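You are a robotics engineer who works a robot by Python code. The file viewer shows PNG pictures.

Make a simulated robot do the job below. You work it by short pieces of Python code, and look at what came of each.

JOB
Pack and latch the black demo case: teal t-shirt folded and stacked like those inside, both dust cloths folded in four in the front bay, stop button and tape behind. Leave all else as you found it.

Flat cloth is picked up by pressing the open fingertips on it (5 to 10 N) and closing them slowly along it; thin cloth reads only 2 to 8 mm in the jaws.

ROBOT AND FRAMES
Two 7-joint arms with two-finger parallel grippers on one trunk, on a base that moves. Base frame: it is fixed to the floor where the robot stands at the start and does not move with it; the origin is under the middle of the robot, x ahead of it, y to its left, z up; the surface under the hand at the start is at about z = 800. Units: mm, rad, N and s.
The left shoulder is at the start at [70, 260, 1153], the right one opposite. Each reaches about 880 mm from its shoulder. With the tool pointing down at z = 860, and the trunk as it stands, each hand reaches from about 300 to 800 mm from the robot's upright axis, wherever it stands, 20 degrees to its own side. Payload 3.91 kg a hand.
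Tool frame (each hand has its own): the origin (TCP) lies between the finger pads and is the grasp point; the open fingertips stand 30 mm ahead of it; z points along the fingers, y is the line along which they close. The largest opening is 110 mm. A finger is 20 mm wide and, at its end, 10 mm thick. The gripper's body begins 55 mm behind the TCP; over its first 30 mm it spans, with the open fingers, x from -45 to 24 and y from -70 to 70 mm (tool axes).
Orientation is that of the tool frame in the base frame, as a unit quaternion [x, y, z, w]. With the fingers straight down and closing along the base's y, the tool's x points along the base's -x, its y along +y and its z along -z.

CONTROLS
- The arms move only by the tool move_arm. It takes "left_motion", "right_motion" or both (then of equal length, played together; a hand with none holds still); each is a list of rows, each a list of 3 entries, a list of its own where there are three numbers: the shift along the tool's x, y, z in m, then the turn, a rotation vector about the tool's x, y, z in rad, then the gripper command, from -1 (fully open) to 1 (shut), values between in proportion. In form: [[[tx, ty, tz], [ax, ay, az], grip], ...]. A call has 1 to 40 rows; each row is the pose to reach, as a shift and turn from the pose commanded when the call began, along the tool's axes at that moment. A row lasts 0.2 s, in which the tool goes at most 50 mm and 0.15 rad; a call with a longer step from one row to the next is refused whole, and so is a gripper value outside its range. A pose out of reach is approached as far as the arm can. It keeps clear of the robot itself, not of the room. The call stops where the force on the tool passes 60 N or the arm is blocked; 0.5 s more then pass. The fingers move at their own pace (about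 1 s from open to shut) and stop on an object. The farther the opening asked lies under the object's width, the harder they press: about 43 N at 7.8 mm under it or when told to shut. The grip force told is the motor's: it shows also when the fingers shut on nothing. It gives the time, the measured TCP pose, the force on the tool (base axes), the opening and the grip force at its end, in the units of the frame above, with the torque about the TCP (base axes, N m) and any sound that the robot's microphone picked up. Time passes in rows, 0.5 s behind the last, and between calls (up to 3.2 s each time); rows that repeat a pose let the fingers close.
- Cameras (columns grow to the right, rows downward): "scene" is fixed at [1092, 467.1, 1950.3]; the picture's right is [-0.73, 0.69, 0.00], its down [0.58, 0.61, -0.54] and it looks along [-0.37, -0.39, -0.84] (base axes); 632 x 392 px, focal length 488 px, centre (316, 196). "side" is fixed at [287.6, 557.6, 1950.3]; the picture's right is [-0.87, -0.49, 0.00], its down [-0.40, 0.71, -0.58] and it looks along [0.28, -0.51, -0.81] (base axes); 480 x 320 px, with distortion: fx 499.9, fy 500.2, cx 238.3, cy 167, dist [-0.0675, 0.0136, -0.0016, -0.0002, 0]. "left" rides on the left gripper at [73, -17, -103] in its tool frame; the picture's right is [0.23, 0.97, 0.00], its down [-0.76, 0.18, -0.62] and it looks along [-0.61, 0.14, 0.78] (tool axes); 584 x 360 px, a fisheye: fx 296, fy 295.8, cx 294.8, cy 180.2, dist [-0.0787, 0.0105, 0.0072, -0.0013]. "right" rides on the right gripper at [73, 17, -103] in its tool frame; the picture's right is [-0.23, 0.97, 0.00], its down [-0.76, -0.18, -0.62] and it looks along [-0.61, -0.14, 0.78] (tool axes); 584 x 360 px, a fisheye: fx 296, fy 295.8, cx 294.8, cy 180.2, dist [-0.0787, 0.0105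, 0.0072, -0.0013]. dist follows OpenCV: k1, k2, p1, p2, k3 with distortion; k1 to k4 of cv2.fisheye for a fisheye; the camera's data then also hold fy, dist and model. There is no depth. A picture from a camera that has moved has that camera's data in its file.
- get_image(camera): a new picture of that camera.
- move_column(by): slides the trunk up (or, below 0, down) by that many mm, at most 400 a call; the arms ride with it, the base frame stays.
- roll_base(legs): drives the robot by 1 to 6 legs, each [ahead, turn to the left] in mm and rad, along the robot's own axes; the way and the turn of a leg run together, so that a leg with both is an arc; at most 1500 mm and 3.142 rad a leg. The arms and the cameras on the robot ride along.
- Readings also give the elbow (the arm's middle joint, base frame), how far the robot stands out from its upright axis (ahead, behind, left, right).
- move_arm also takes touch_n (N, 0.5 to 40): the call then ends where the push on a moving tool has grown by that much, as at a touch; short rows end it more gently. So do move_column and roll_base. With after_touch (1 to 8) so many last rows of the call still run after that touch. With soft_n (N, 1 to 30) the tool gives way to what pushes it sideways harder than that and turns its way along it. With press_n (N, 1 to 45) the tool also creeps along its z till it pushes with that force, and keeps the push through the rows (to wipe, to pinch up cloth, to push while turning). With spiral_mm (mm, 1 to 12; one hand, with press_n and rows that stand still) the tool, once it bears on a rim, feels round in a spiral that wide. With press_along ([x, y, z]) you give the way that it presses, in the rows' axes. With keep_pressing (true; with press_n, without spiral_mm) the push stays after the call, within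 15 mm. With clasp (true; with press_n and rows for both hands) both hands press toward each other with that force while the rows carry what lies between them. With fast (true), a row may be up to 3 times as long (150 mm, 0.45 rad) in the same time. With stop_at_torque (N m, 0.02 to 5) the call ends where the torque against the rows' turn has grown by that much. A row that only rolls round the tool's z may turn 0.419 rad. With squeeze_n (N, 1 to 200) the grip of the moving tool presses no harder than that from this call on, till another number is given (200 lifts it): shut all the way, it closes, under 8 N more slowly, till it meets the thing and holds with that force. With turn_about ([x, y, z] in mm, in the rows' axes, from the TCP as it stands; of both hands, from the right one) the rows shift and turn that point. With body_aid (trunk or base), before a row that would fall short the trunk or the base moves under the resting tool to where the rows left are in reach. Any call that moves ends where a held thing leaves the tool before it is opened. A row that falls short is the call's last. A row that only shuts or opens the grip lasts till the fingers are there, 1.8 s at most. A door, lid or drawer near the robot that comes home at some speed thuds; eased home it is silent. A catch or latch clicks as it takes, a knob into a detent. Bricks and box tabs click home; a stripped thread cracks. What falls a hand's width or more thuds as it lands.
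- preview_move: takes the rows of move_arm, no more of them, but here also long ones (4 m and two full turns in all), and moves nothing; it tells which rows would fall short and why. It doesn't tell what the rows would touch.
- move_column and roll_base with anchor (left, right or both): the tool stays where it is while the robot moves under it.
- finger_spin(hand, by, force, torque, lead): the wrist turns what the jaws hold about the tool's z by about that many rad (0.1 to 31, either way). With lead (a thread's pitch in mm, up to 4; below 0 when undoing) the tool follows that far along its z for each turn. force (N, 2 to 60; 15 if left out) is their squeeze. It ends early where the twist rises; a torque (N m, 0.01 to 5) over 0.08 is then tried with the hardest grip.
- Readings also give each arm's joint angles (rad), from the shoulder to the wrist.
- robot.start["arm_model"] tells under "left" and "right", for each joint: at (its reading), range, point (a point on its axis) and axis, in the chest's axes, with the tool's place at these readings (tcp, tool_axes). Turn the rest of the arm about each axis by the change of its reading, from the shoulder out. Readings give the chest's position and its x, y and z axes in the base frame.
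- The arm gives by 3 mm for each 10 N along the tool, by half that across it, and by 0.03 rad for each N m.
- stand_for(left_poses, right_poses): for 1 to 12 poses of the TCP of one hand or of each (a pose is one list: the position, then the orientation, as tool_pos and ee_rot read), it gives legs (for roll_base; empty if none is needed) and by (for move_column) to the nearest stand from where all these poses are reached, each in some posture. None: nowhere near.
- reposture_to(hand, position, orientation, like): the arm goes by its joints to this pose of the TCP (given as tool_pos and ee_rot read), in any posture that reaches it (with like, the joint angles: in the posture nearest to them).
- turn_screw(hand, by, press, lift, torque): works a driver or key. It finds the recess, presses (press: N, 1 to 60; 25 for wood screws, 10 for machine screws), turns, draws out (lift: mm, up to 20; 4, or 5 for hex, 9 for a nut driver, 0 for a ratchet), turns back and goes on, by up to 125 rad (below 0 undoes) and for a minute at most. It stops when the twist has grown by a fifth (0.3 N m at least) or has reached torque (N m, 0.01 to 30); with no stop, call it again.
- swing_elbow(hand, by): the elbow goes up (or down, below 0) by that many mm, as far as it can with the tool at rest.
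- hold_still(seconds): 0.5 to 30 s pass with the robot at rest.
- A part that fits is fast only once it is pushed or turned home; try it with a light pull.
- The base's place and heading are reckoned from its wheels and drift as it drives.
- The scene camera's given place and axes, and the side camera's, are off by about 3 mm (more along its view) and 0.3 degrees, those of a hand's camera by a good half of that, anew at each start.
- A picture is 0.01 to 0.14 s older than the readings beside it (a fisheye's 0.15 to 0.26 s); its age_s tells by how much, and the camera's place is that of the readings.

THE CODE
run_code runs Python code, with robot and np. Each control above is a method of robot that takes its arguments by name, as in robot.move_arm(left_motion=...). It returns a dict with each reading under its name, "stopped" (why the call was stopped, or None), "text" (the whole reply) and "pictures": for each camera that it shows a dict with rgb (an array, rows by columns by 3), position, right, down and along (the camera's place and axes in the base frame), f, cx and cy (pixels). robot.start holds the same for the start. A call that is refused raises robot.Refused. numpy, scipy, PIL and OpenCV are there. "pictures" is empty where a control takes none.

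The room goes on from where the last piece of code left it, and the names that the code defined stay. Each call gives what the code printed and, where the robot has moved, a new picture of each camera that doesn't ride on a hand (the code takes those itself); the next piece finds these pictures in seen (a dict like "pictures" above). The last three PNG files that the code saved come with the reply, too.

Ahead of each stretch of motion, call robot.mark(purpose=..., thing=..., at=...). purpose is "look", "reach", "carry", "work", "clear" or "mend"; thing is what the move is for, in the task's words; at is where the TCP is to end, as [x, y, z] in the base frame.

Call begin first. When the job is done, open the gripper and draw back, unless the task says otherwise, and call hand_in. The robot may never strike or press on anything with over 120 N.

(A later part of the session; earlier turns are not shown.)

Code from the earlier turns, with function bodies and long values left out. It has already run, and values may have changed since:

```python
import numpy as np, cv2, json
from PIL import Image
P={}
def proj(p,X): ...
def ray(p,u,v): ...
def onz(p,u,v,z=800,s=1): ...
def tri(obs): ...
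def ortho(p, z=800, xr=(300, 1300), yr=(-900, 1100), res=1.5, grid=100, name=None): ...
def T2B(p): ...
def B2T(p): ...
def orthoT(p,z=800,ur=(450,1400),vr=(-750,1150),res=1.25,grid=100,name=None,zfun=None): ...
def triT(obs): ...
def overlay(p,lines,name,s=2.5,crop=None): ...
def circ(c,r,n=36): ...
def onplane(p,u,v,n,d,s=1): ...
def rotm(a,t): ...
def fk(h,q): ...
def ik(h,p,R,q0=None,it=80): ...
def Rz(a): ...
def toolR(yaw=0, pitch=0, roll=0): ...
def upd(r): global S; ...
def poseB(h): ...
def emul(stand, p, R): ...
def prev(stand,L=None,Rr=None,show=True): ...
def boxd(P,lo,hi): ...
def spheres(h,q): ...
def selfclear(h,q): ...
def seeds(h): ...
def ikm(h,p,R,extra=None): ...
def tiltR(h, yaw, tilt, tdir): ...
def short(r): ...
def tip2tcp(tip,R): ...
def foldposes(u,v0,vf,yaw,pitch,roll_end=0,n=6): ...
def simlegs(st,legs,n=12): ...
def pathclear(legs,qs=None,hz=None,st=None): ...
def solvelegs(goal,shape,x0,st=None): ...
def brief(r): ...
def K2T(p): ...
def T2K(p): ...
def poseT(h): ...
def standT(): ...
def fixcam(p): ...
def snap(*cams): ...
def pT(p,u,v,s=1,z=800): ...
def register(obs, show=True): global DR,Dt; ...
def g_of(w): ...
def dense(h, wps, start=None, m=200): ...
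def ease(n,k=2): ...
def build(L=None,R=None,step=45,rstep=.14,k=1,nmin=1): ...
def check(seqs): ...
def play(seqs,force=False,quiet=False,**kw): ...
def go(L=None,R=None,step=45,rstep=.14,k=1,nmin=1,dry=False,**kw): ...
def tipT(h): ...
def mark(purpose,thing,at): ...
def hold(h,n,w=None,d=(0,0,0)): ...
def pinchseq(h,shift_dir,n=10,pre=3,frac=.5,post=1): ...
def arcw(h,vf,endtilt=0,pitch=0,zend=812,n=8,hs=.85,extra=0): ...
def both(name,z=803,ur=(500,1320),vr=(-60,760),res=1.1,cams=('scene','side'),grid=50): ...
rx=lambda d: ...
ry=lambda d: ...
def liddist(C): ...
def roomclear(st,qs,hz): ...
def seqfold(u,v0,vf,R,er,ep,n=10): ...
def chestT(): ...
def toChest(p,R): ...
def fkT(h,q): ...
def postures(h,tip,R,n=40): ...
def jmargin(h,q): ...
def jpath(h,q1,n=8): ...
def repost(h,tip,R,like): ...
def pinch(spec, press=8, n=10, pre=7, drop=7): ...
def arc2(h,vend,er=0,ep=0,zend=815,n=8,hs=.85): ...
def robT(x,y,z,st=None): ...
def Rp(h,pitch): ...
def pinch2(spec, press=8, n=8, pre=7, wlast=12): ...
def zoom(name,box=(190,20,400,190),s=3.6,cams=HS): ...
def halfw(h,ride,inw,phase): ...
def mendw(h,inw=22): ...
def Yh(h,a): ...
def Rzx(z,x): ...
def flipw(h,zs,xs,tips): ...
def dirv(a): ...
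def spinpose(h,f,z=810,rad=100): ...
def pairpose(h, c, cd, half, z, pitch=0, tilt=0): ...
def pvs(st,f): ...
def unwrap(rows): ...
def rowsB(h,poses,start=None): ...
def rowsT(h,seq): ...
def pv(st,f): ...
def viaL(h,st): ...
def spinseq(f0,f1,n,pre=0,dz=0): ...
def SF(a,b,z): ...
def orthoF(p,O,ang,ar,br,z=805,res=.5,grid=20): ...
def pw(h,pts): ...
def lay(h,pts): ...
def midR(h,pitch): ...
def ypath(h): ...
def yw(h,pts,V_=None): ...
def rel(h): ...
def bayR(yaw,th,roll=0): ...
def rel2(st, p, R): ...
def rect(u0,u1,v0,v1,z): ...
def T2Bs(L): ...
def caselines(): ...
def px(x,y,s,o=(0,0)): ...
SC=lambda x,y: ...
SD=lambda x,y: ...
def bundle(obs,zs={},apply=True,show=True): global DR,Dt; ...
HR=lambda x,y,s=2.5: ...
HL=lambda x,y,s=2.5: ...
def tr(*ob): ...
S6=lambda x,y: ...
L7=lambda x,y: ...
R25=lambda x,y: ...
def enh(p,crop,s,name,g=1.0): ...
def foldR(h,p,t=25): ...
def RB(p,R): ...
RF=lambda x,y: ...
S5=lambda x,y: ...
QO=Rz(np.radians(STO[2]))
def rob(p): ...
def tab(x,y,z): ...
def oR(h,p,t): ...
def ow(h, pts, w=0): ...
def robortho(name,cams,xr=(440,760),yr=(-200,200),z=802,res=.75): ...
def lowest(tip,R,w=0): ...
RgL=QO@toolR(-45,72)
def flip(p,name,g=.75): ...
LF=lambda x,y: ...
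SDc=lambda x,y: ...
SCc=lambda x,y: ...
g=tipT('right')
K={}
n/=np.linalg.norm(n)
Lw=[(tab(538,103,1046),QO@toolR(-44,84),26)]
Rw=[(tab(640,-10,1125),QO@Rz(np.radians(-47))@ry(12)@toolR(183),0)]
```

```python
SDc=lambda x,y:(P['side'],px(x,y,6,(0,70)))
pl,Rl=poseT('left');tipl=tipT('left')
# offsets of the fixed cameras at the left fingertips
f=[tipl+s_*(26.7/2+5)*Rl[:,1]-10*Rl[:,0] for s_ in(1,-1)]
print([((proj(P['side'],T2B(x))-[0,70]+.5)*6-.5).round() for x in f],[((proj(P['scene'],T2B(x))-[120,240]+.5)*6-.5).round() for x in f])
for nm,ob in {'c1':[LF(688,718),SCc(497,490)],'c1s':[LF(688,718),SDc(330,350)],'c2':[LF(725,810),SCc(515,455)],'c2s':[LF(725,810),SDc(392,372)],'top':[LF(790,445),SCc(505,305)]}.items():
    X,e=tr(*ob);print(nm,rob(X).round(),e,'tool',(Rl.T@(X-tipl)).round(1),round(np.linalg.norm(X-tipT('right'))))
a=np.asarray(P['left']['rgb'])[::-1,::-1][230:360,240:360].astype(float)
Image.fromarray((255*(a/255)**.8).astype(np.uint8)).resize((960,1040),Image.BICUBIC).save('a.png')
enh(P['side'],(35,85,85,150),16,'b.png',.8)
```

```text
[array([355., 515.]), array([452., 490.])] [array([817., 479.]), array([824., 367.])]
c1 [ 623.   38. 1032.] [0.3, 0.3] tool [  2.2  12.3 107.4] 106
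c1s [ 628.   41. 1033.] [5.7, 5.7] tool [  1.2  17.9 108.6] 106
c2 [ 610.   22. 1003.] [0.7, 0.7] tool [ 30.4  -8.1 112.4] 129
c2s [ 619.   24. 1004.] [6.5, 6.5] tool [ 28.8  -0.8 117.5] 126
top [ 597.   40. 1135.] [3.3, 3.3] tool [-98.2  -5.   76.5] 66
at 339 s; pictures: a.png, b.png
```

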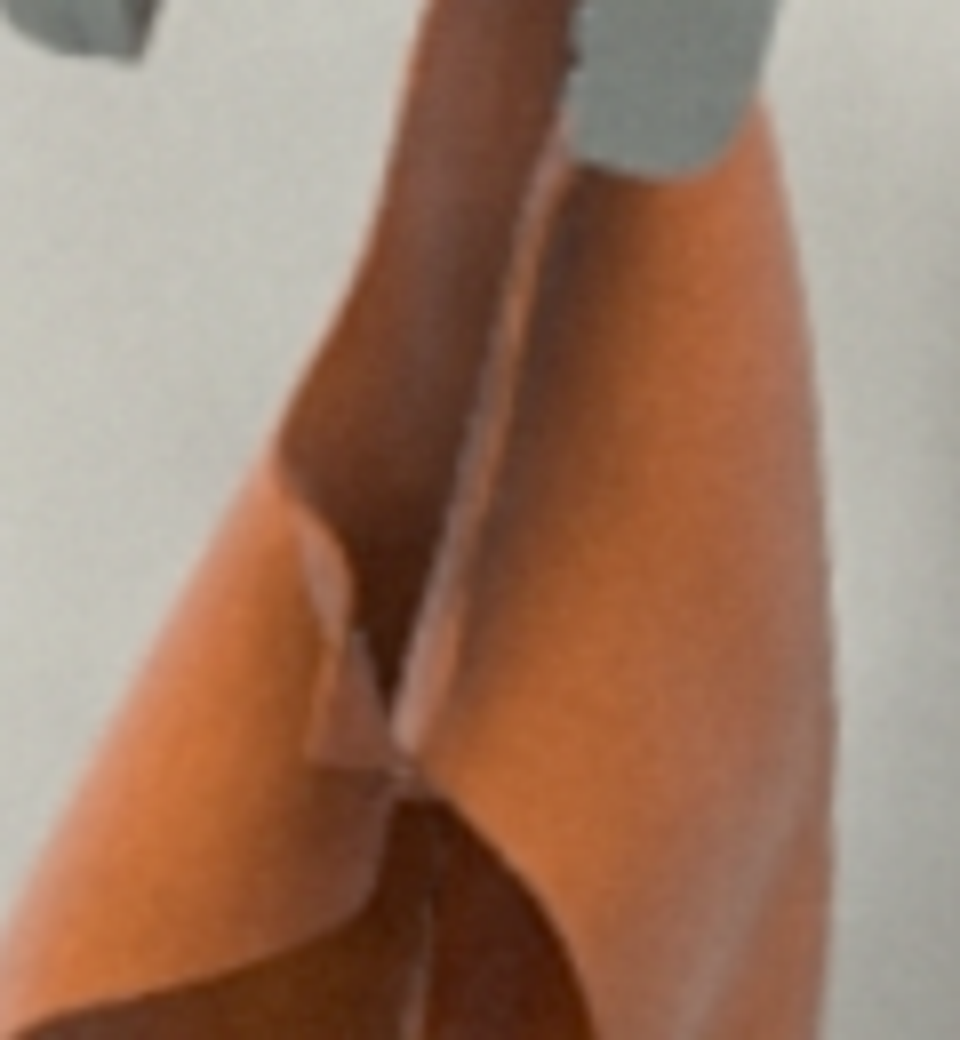

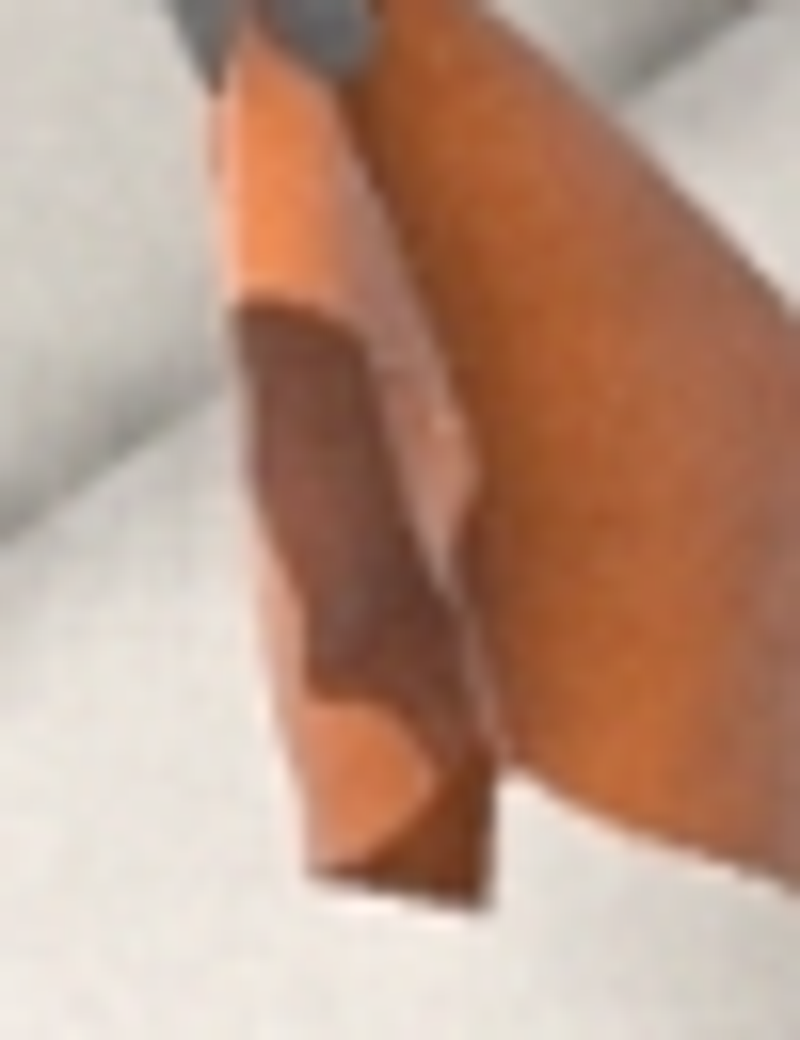

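```python
c2=tipl+Rl@np.array([30.4,-8.1,116]);print(rob(c2))
Rg3=QO@toolR(-44,88);zg=Rg3[:,2];yg=Rg3[:,1]
tg=c2+22*zg+np.array([0,0,14])-5*yg
r=go([(tg-45*zg,Rg3,22)],None,step=22,k=2)
snap('scene','side','left','right')
flip(P['left'],'a.png')
enh(P['side'],(30,85,110,175),11,'b.png',.8)
enh(P['scene'],(150,275,240,365),11,'c.png',.7)
```

```text
[ 613.00865947   19.62766586 1002.96764578]
t=344.6 stopped=None
 left: T[ 951.6  286.8 1019.5] tip[ 976.9  270.7 1018.5] z[ 0.84 -0.54 -0.03] y[ 0.54  0.84 -0.  ] F[ 0.5 -0.5 -0.7] w=23.8 g=0.1 q=[ 0.96  0.63 -1.73  1.87  0.58 -0.34  0.93] elb[ 649.  635. 1100.]
 right: T[1026.6  243.6 1154.1] tip[1031.6  240.1 1124.7] z[ 0.17 -0.12 -0.98] y[-0.53 -0.85  0.01] F[-0.4  0.9 -0.3] w=2.4 g=18.8 q=[ 2.02 -0.34 -2.31  0.82 -1.28  0.72  0.3 ] elb[ 800.   82. 1421.]
 stand [ 402.8  119.4   11.7 1288.5]
 left joints allow a turn about the tool's z of: [4.189, -2.269]
at 346 s; pictures: scene, side, a.png, b.png, c.png
```

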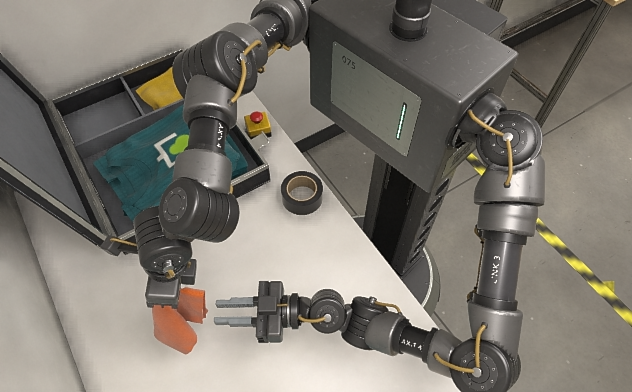

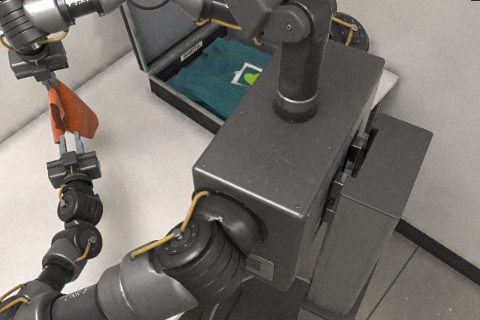

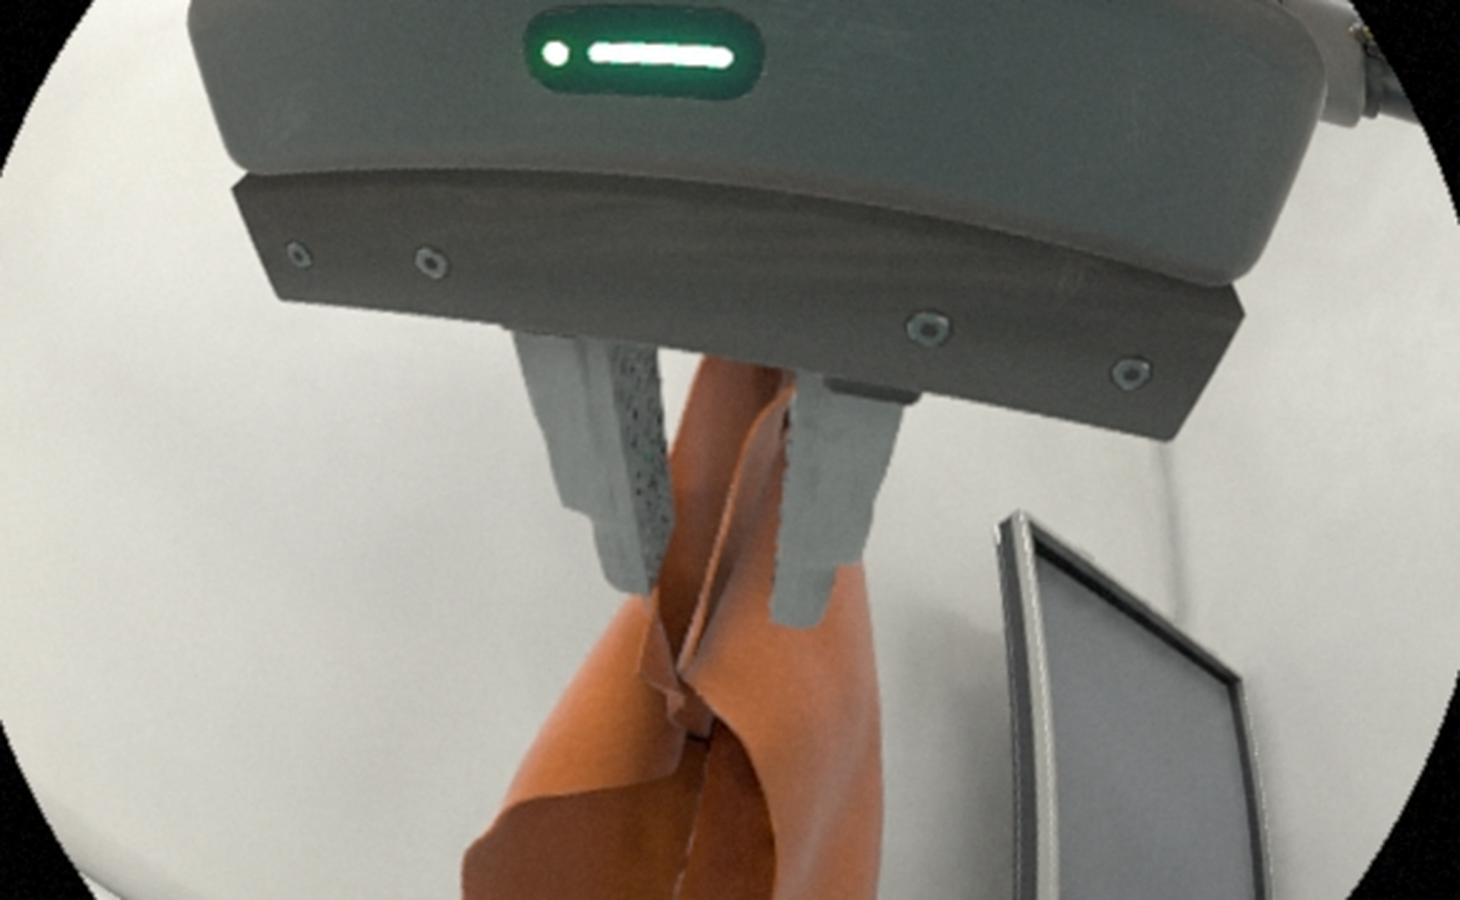

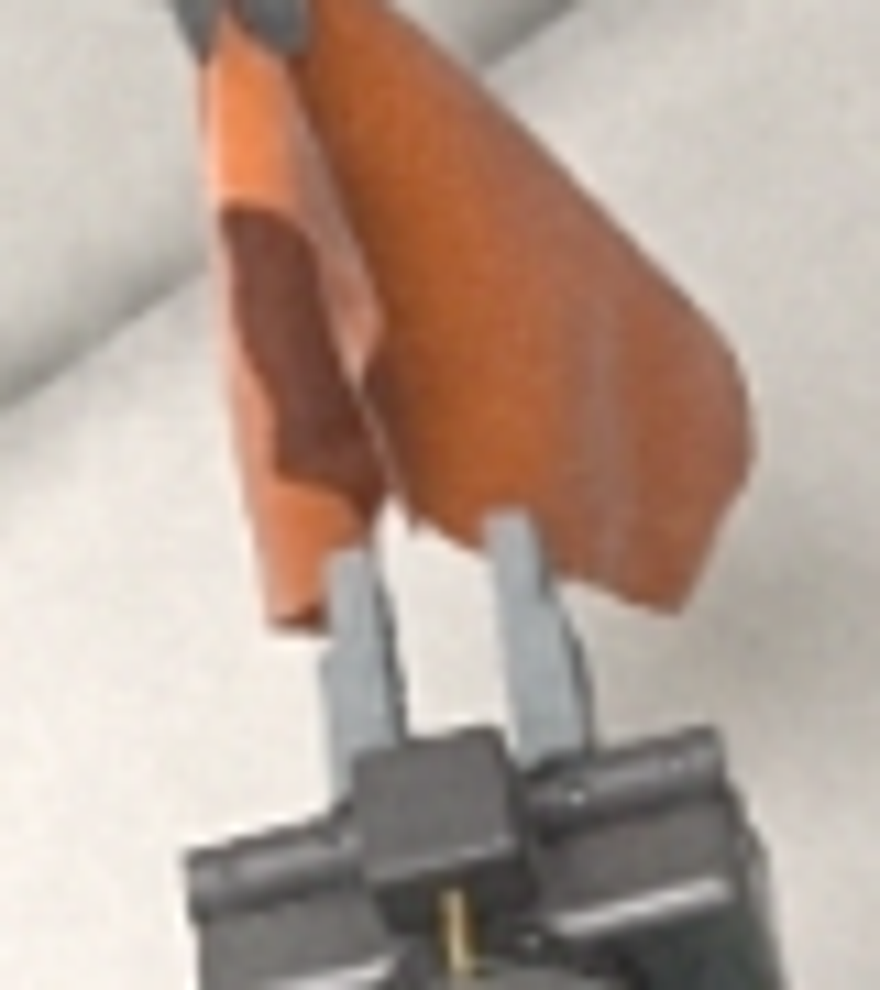

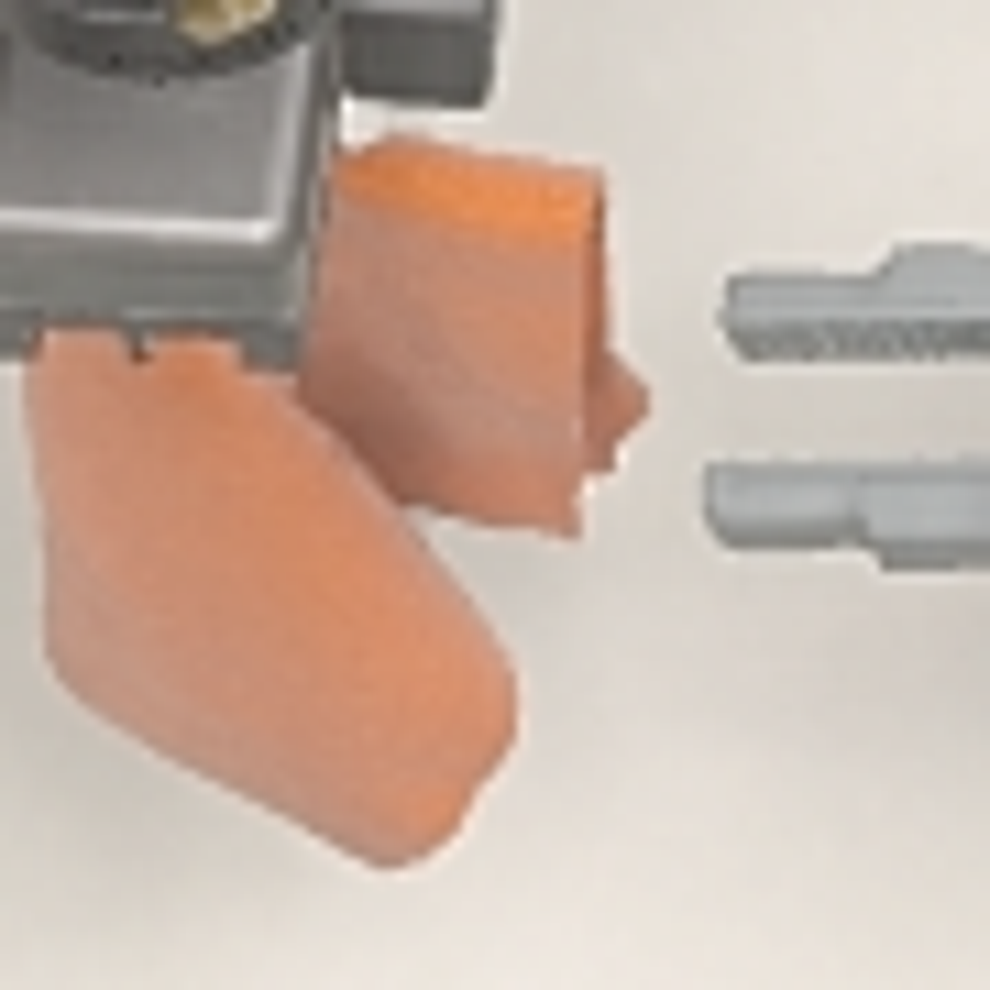

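```python
SCc=lambda x,y:(P['scene'],px(x-8,y,11,(150,275)))
pl,Rl=poseT('left');tipl=tipT('left')
f=[tipl+s_*(23.8/2+5)*Rl[:,1]-10*Rl[:,0] for s_ in(1,-1)]
print([((proj(P['scene'],T2B(x))-[150,275]+.5)*11-.5).round() for x in f])
for nm,ob in {'c2':[LF(679,672),SCc(614,470)],'bulge':[LF(735,490),SCc(650,400)],'bulge2':[LF(760,420),SCc(650,400)],'c1':[LF(650,590),SCc(578,537)],'c1b':[LF(641,672),SCc(578,537)]}.items():
    X,e=tr(*ob);print(nm,rob(X).round(),e,'tool',(Rl.T@(X-tipl)).round(1),round(np.linalg.norm(X-tipT('right'))))
a=np.asarray(P['left']['rgb'])[::-1,::-1][135:320,230:350].astype(float)
Image.fromarray((255*(a/255)**.8).astype(np.uint8)).resize((720,1110),Image.BICUBIC).save('a.png')
```

```text
[array([686., 469.]), array([706., 285.])]
c2 [ 613.   22. 1001.] [0.4, 0.4] tool [17.   7.2 21.5] 131
bulge [ 602.   31. 1041.] [2.7, 2.7] tool [-22.9   5.9   6. ] 101
bulge2 [ 600.   35. 1058.] [6.7, 6.7] tool [-39.3   7.6   1.3] 90
c1 [ 624.   32. 1019.] [3.5, 3.5] tool [-1.1 22.2 22.1] 115
c1b [ 624.   26. 1000.] [1.8, 1.8] tool [17.7 17.7 27. ] 131
at 346 s; pictures: a.png
```

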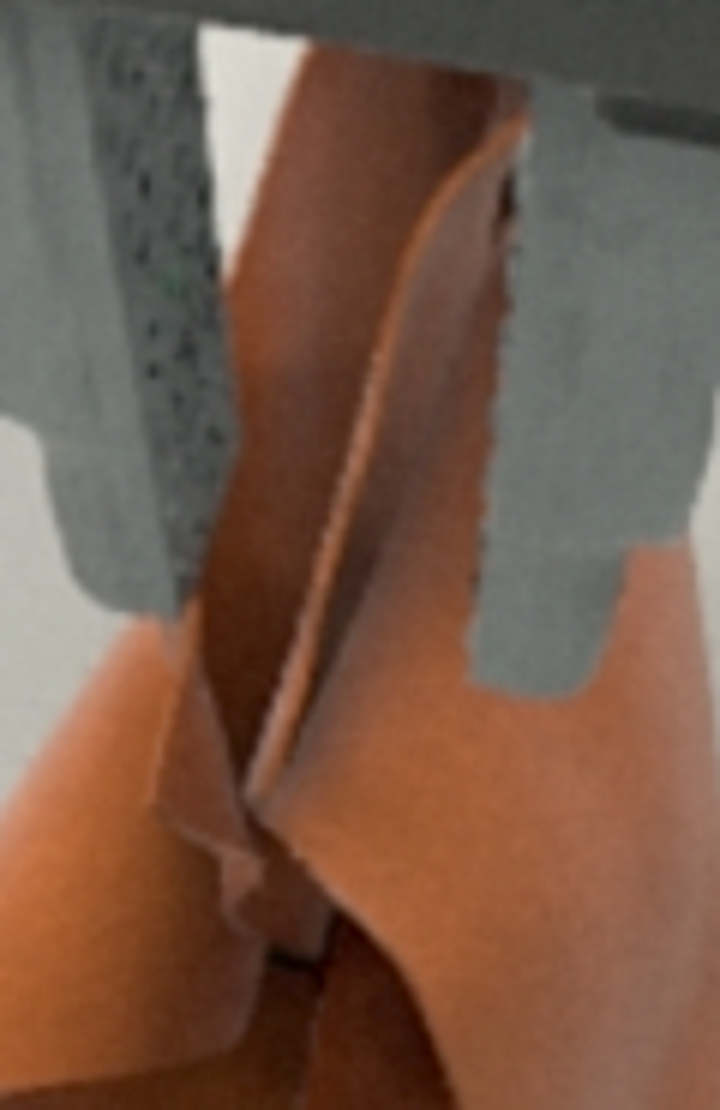

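```python
tg=tipl+Rl@np.array([3,-0.5,41.])
r=go([(tg,Rl,23.8)],None,step=14,k=1,quiet=True)
snap('left');PLa=P['left']
flip(P['left'],'a.png')
snap('scene','side')
enh(P['side'],(30,85,110,175),11,'b.png',.8)
enh(P['scene'],(150,275,240,365),11,'c.png',.7)
```

```text
at 348 s; pictures: scene, side, a.png, b.png, c.png
```

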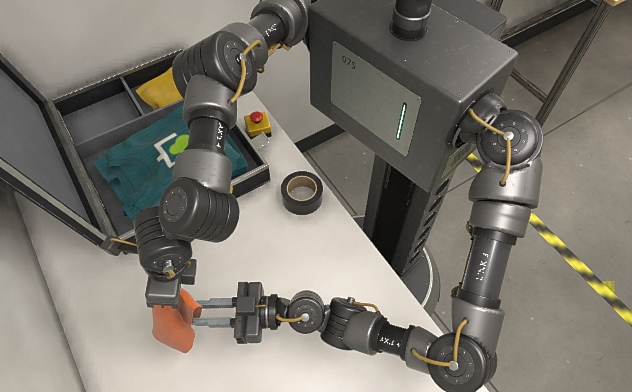

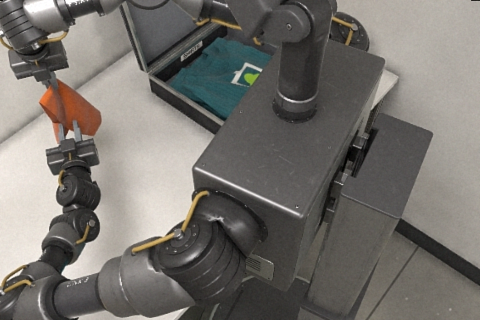

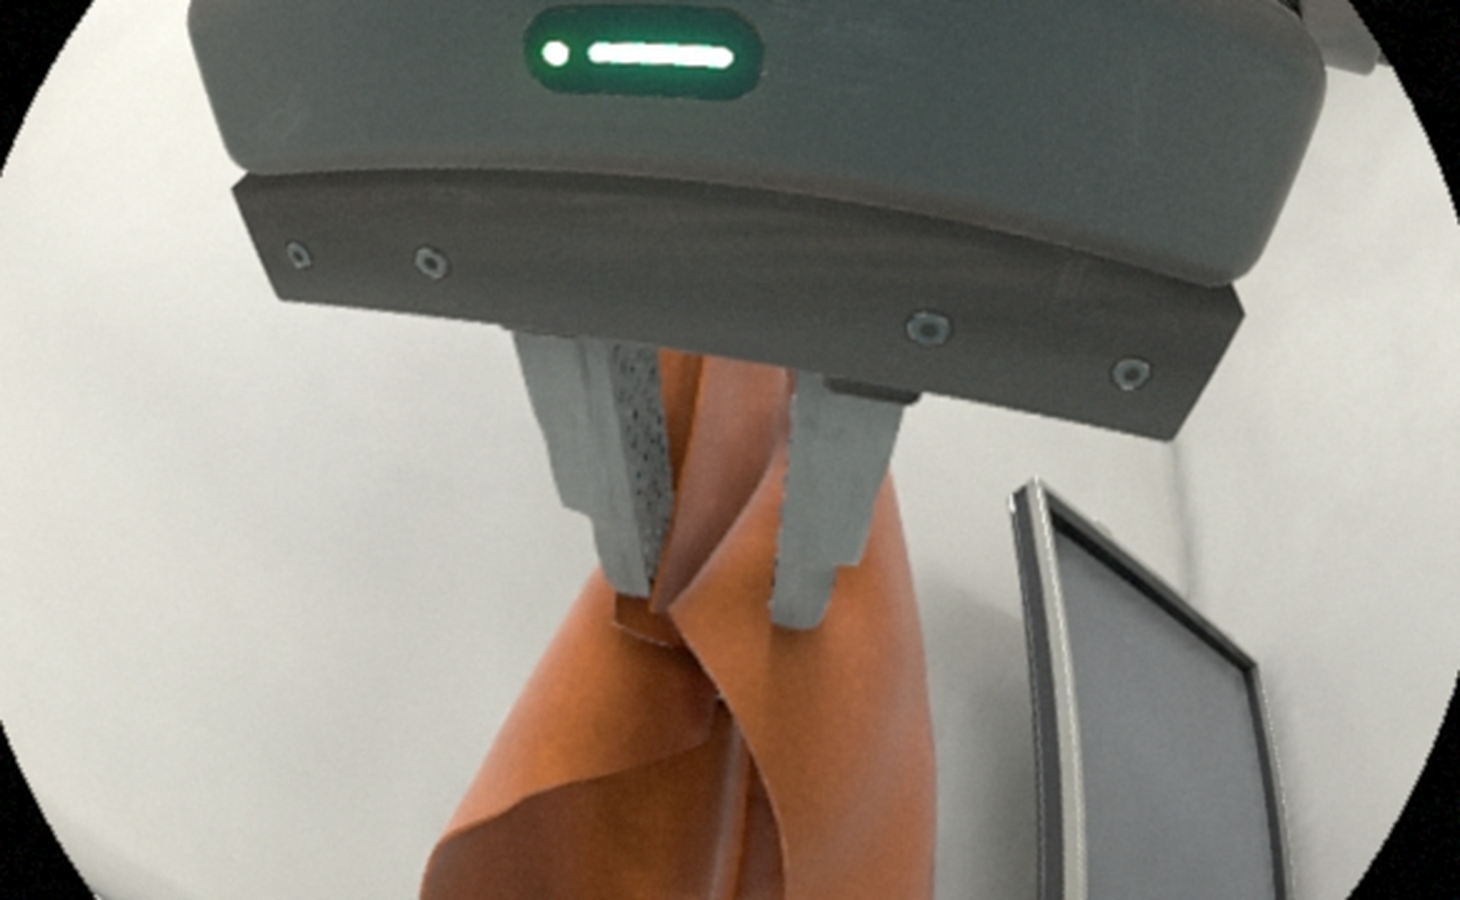

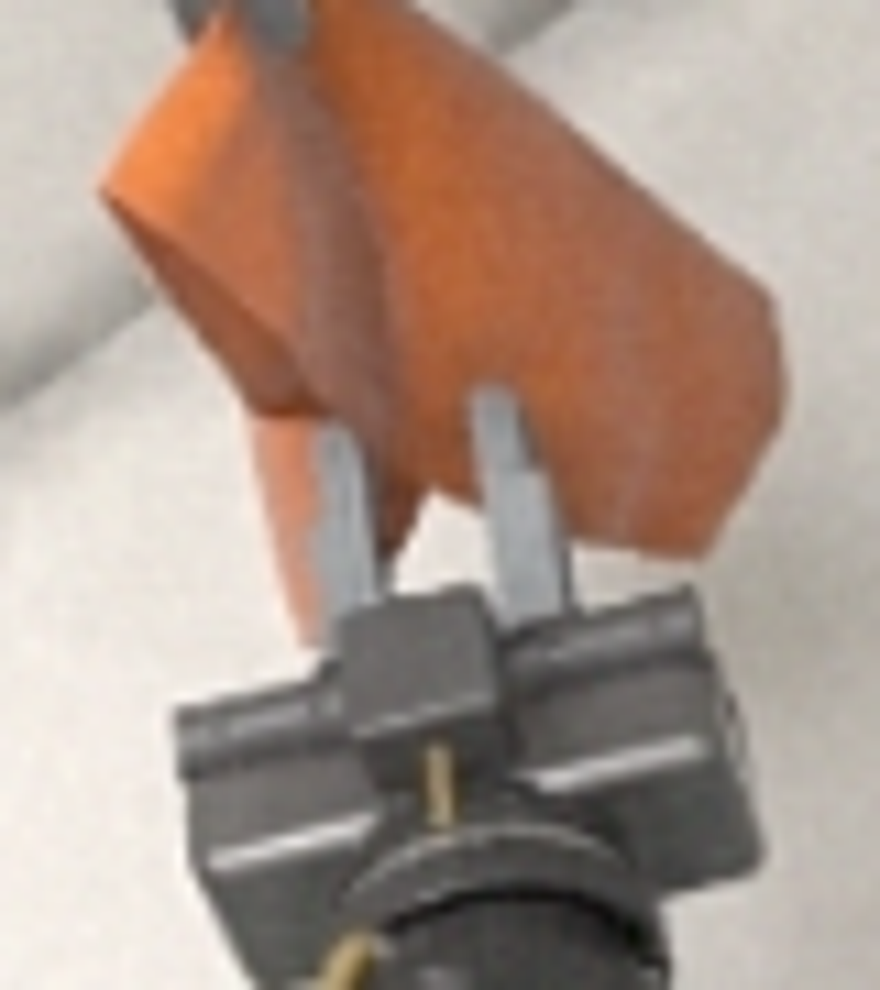

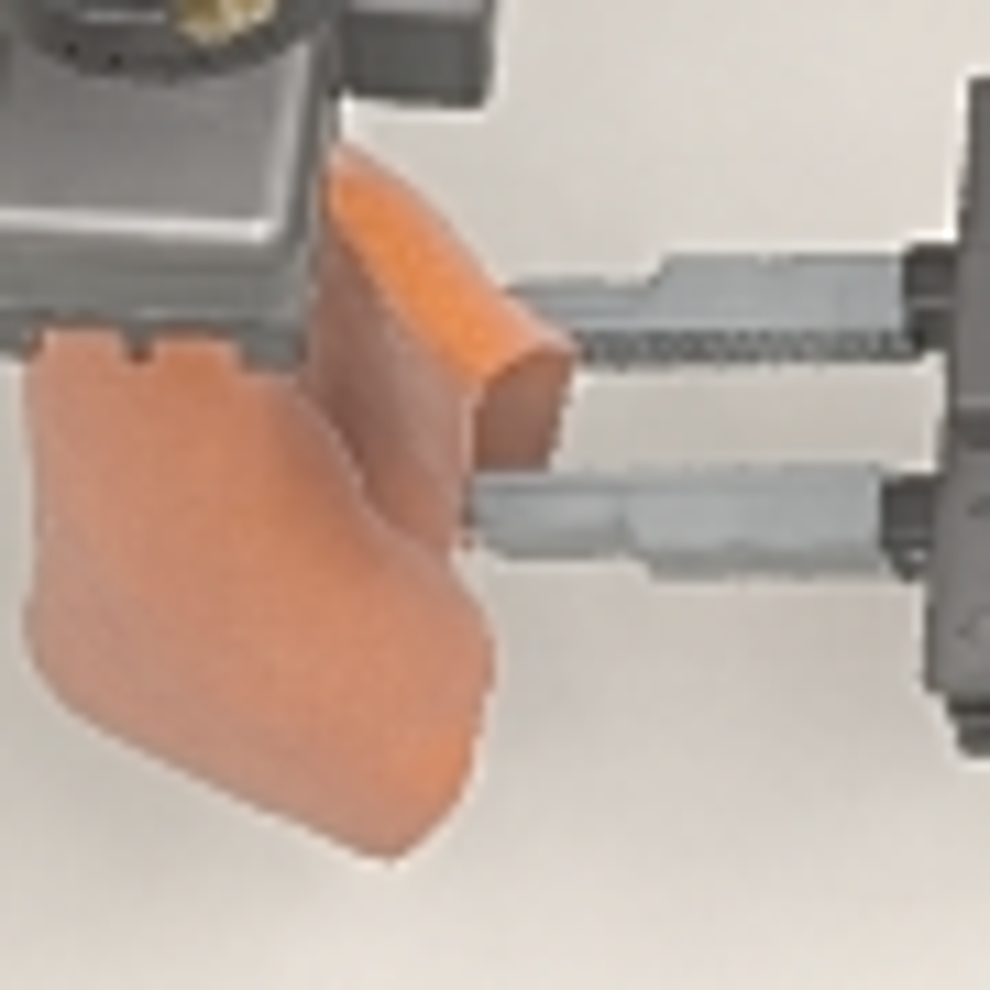

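```python
pl,Rl=poseT('left')
r=play({'left':[(pl+Rl@np.array([0,3,2.]),Rl,0)]*3})
snap('scene','side','left')
flip(P['left'],'a.png')
enh(P['side'],(30,85,110,175),11,'b.png',.8)
enh(P['scene'],(150,275,240,365),11,'c.png',.7)
```

```text
t=349.0 stopped=None
 left: T[ 989.5  266.2 1015. ] tip[1014.8  250.1 1014.1] z[ 0.84 -0.54 -0.03] y[ 0.54  0.84 -0.  ] F[ 0.4 -0.5 -0.7] w=1.6 g=43.5 q=[ 0.99  0.53 -1.71  1.73  0.54 -0.32  1.  ] elb[ 674.  606. 1098.]
 right: T[1026.5  243.8 1154.1] tip[1031.4  240.2 1124.7] z[ 0.17 -0.12 -0.98] y[-0.53 -0.85  0.01] F[-0.3  0.7 -0.2] w=2.4 g=19.3 q=[ 2.02 -0.34 -2.31  0.82 -1.27  0.72  0.3 ] elb[ 800.   82. 1421.]
 stand [ 402.6  119.5   11.7 1288.9]
 left_mean force: [0.4, -0.63, -0.72]
 right_mean force: [-0.36, 0.7, -0.22]
 left joints allow a turn about the tool's z of: [4.189, -2.793]
at 350 s; pictures: scene, side, a.png, b.png, c.png
```

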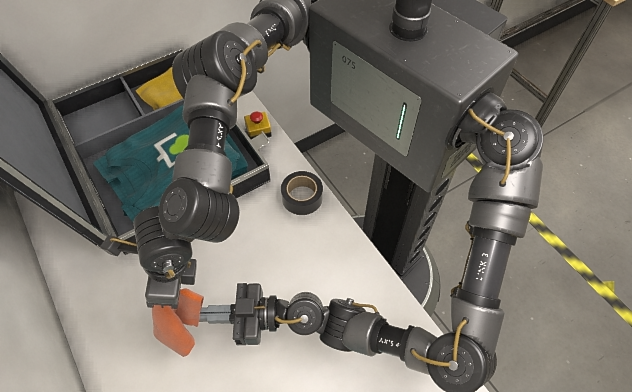

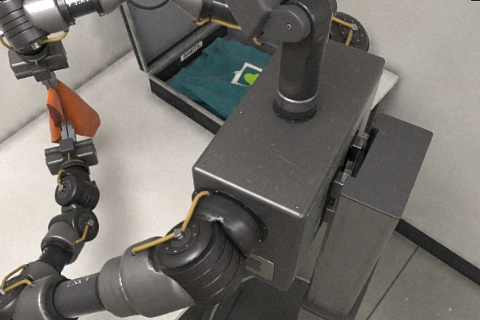

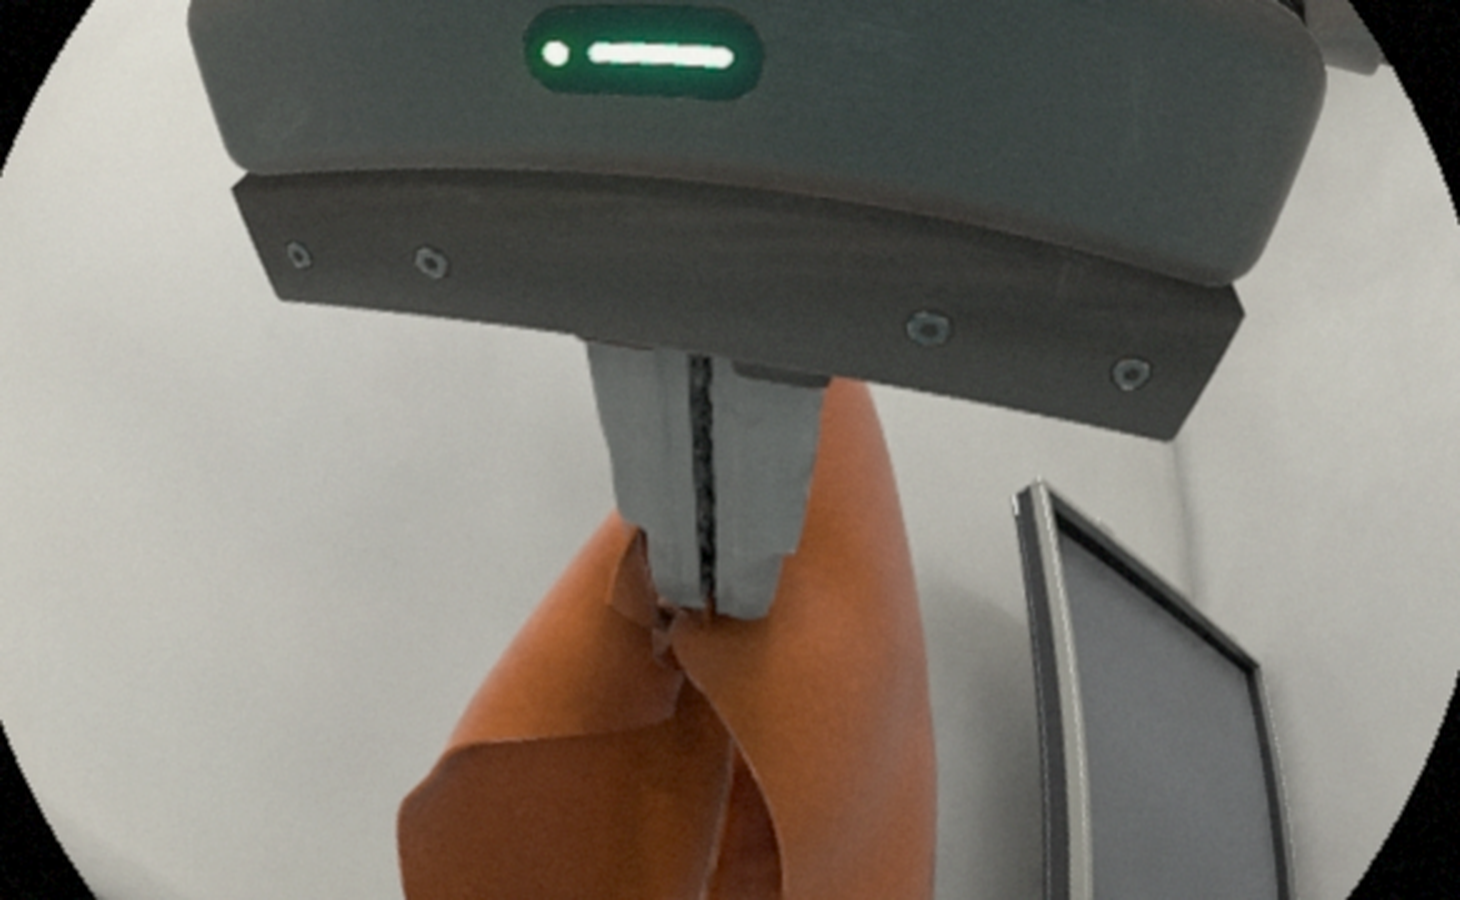

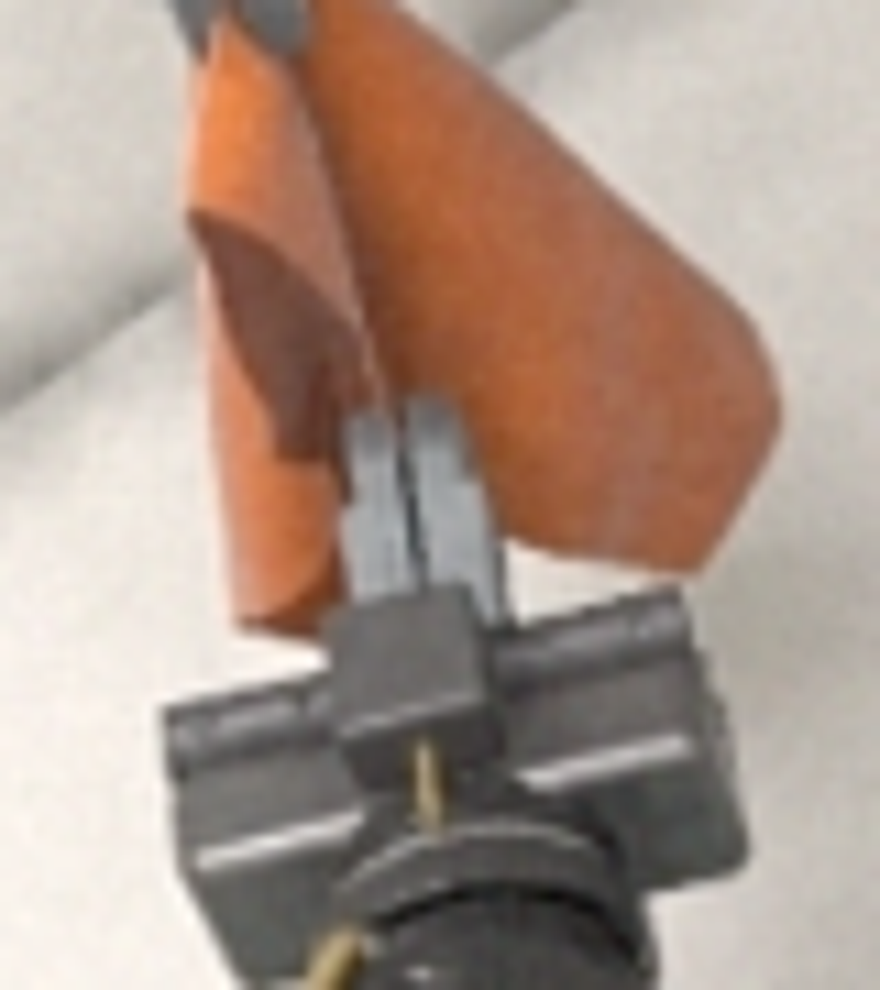

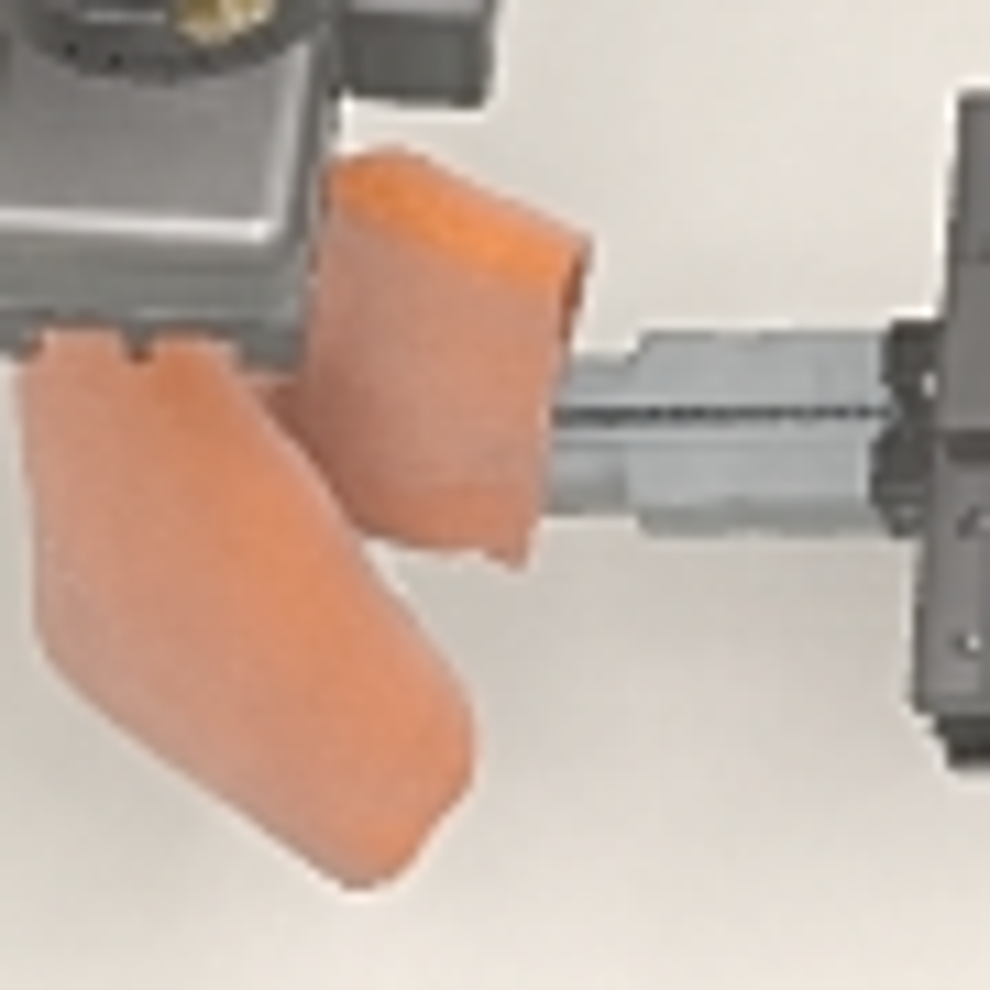

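```python
tipl=tipT('left');pl,Rl=poseT('left')
r=go([(tipl-55*Rl[:,2]+np.array([0,0,25]),Rl,0)],None,step=18,k=1)
snap('scene','side','left')
flip(P['left'],'a.png')
enh(P['side'],(30,85,110,175),11,'b.png',.8)
enh(P['scene'],(150,275,240,365),11,'c.png',.7)
```

```text
t=351.5 stopped=None
 left: T[ 942.9  295.6 1042. ] tip[ 968.2  279.5 1041.1] z[ 0.84 -0.54 -0.03] y[ 0.54  0.84 -0.  ] F[ 1.2 -0.9 -0.3] w=1.6 g=42.9 q=[ 1.01  0.67 -1.74  1.95  0.58 -0.38  0.94] elb[ 646.  648. 1116.]
 right: T[1026.1  244.  1154.1] tip[1031.   240.5 1124.7] z[ 0.16 -0.12 -0.98] y[-0.53 -0.85  0.01] F[-1.3  1.  -0.7] w=2.4 g=19.2 q=[ 2.02 -0.34 -2.31  0.82 -1.28  0.72  0.3 ] elb[ 800.   82. 1421.]
 stand [ 402.5  119.7   11.7 1288.3]
 left joints allow a turn about the tool's z of: [4.014, -2.094]
at 352 s; pictures: scene, side, a.png, b.png, c.png
```

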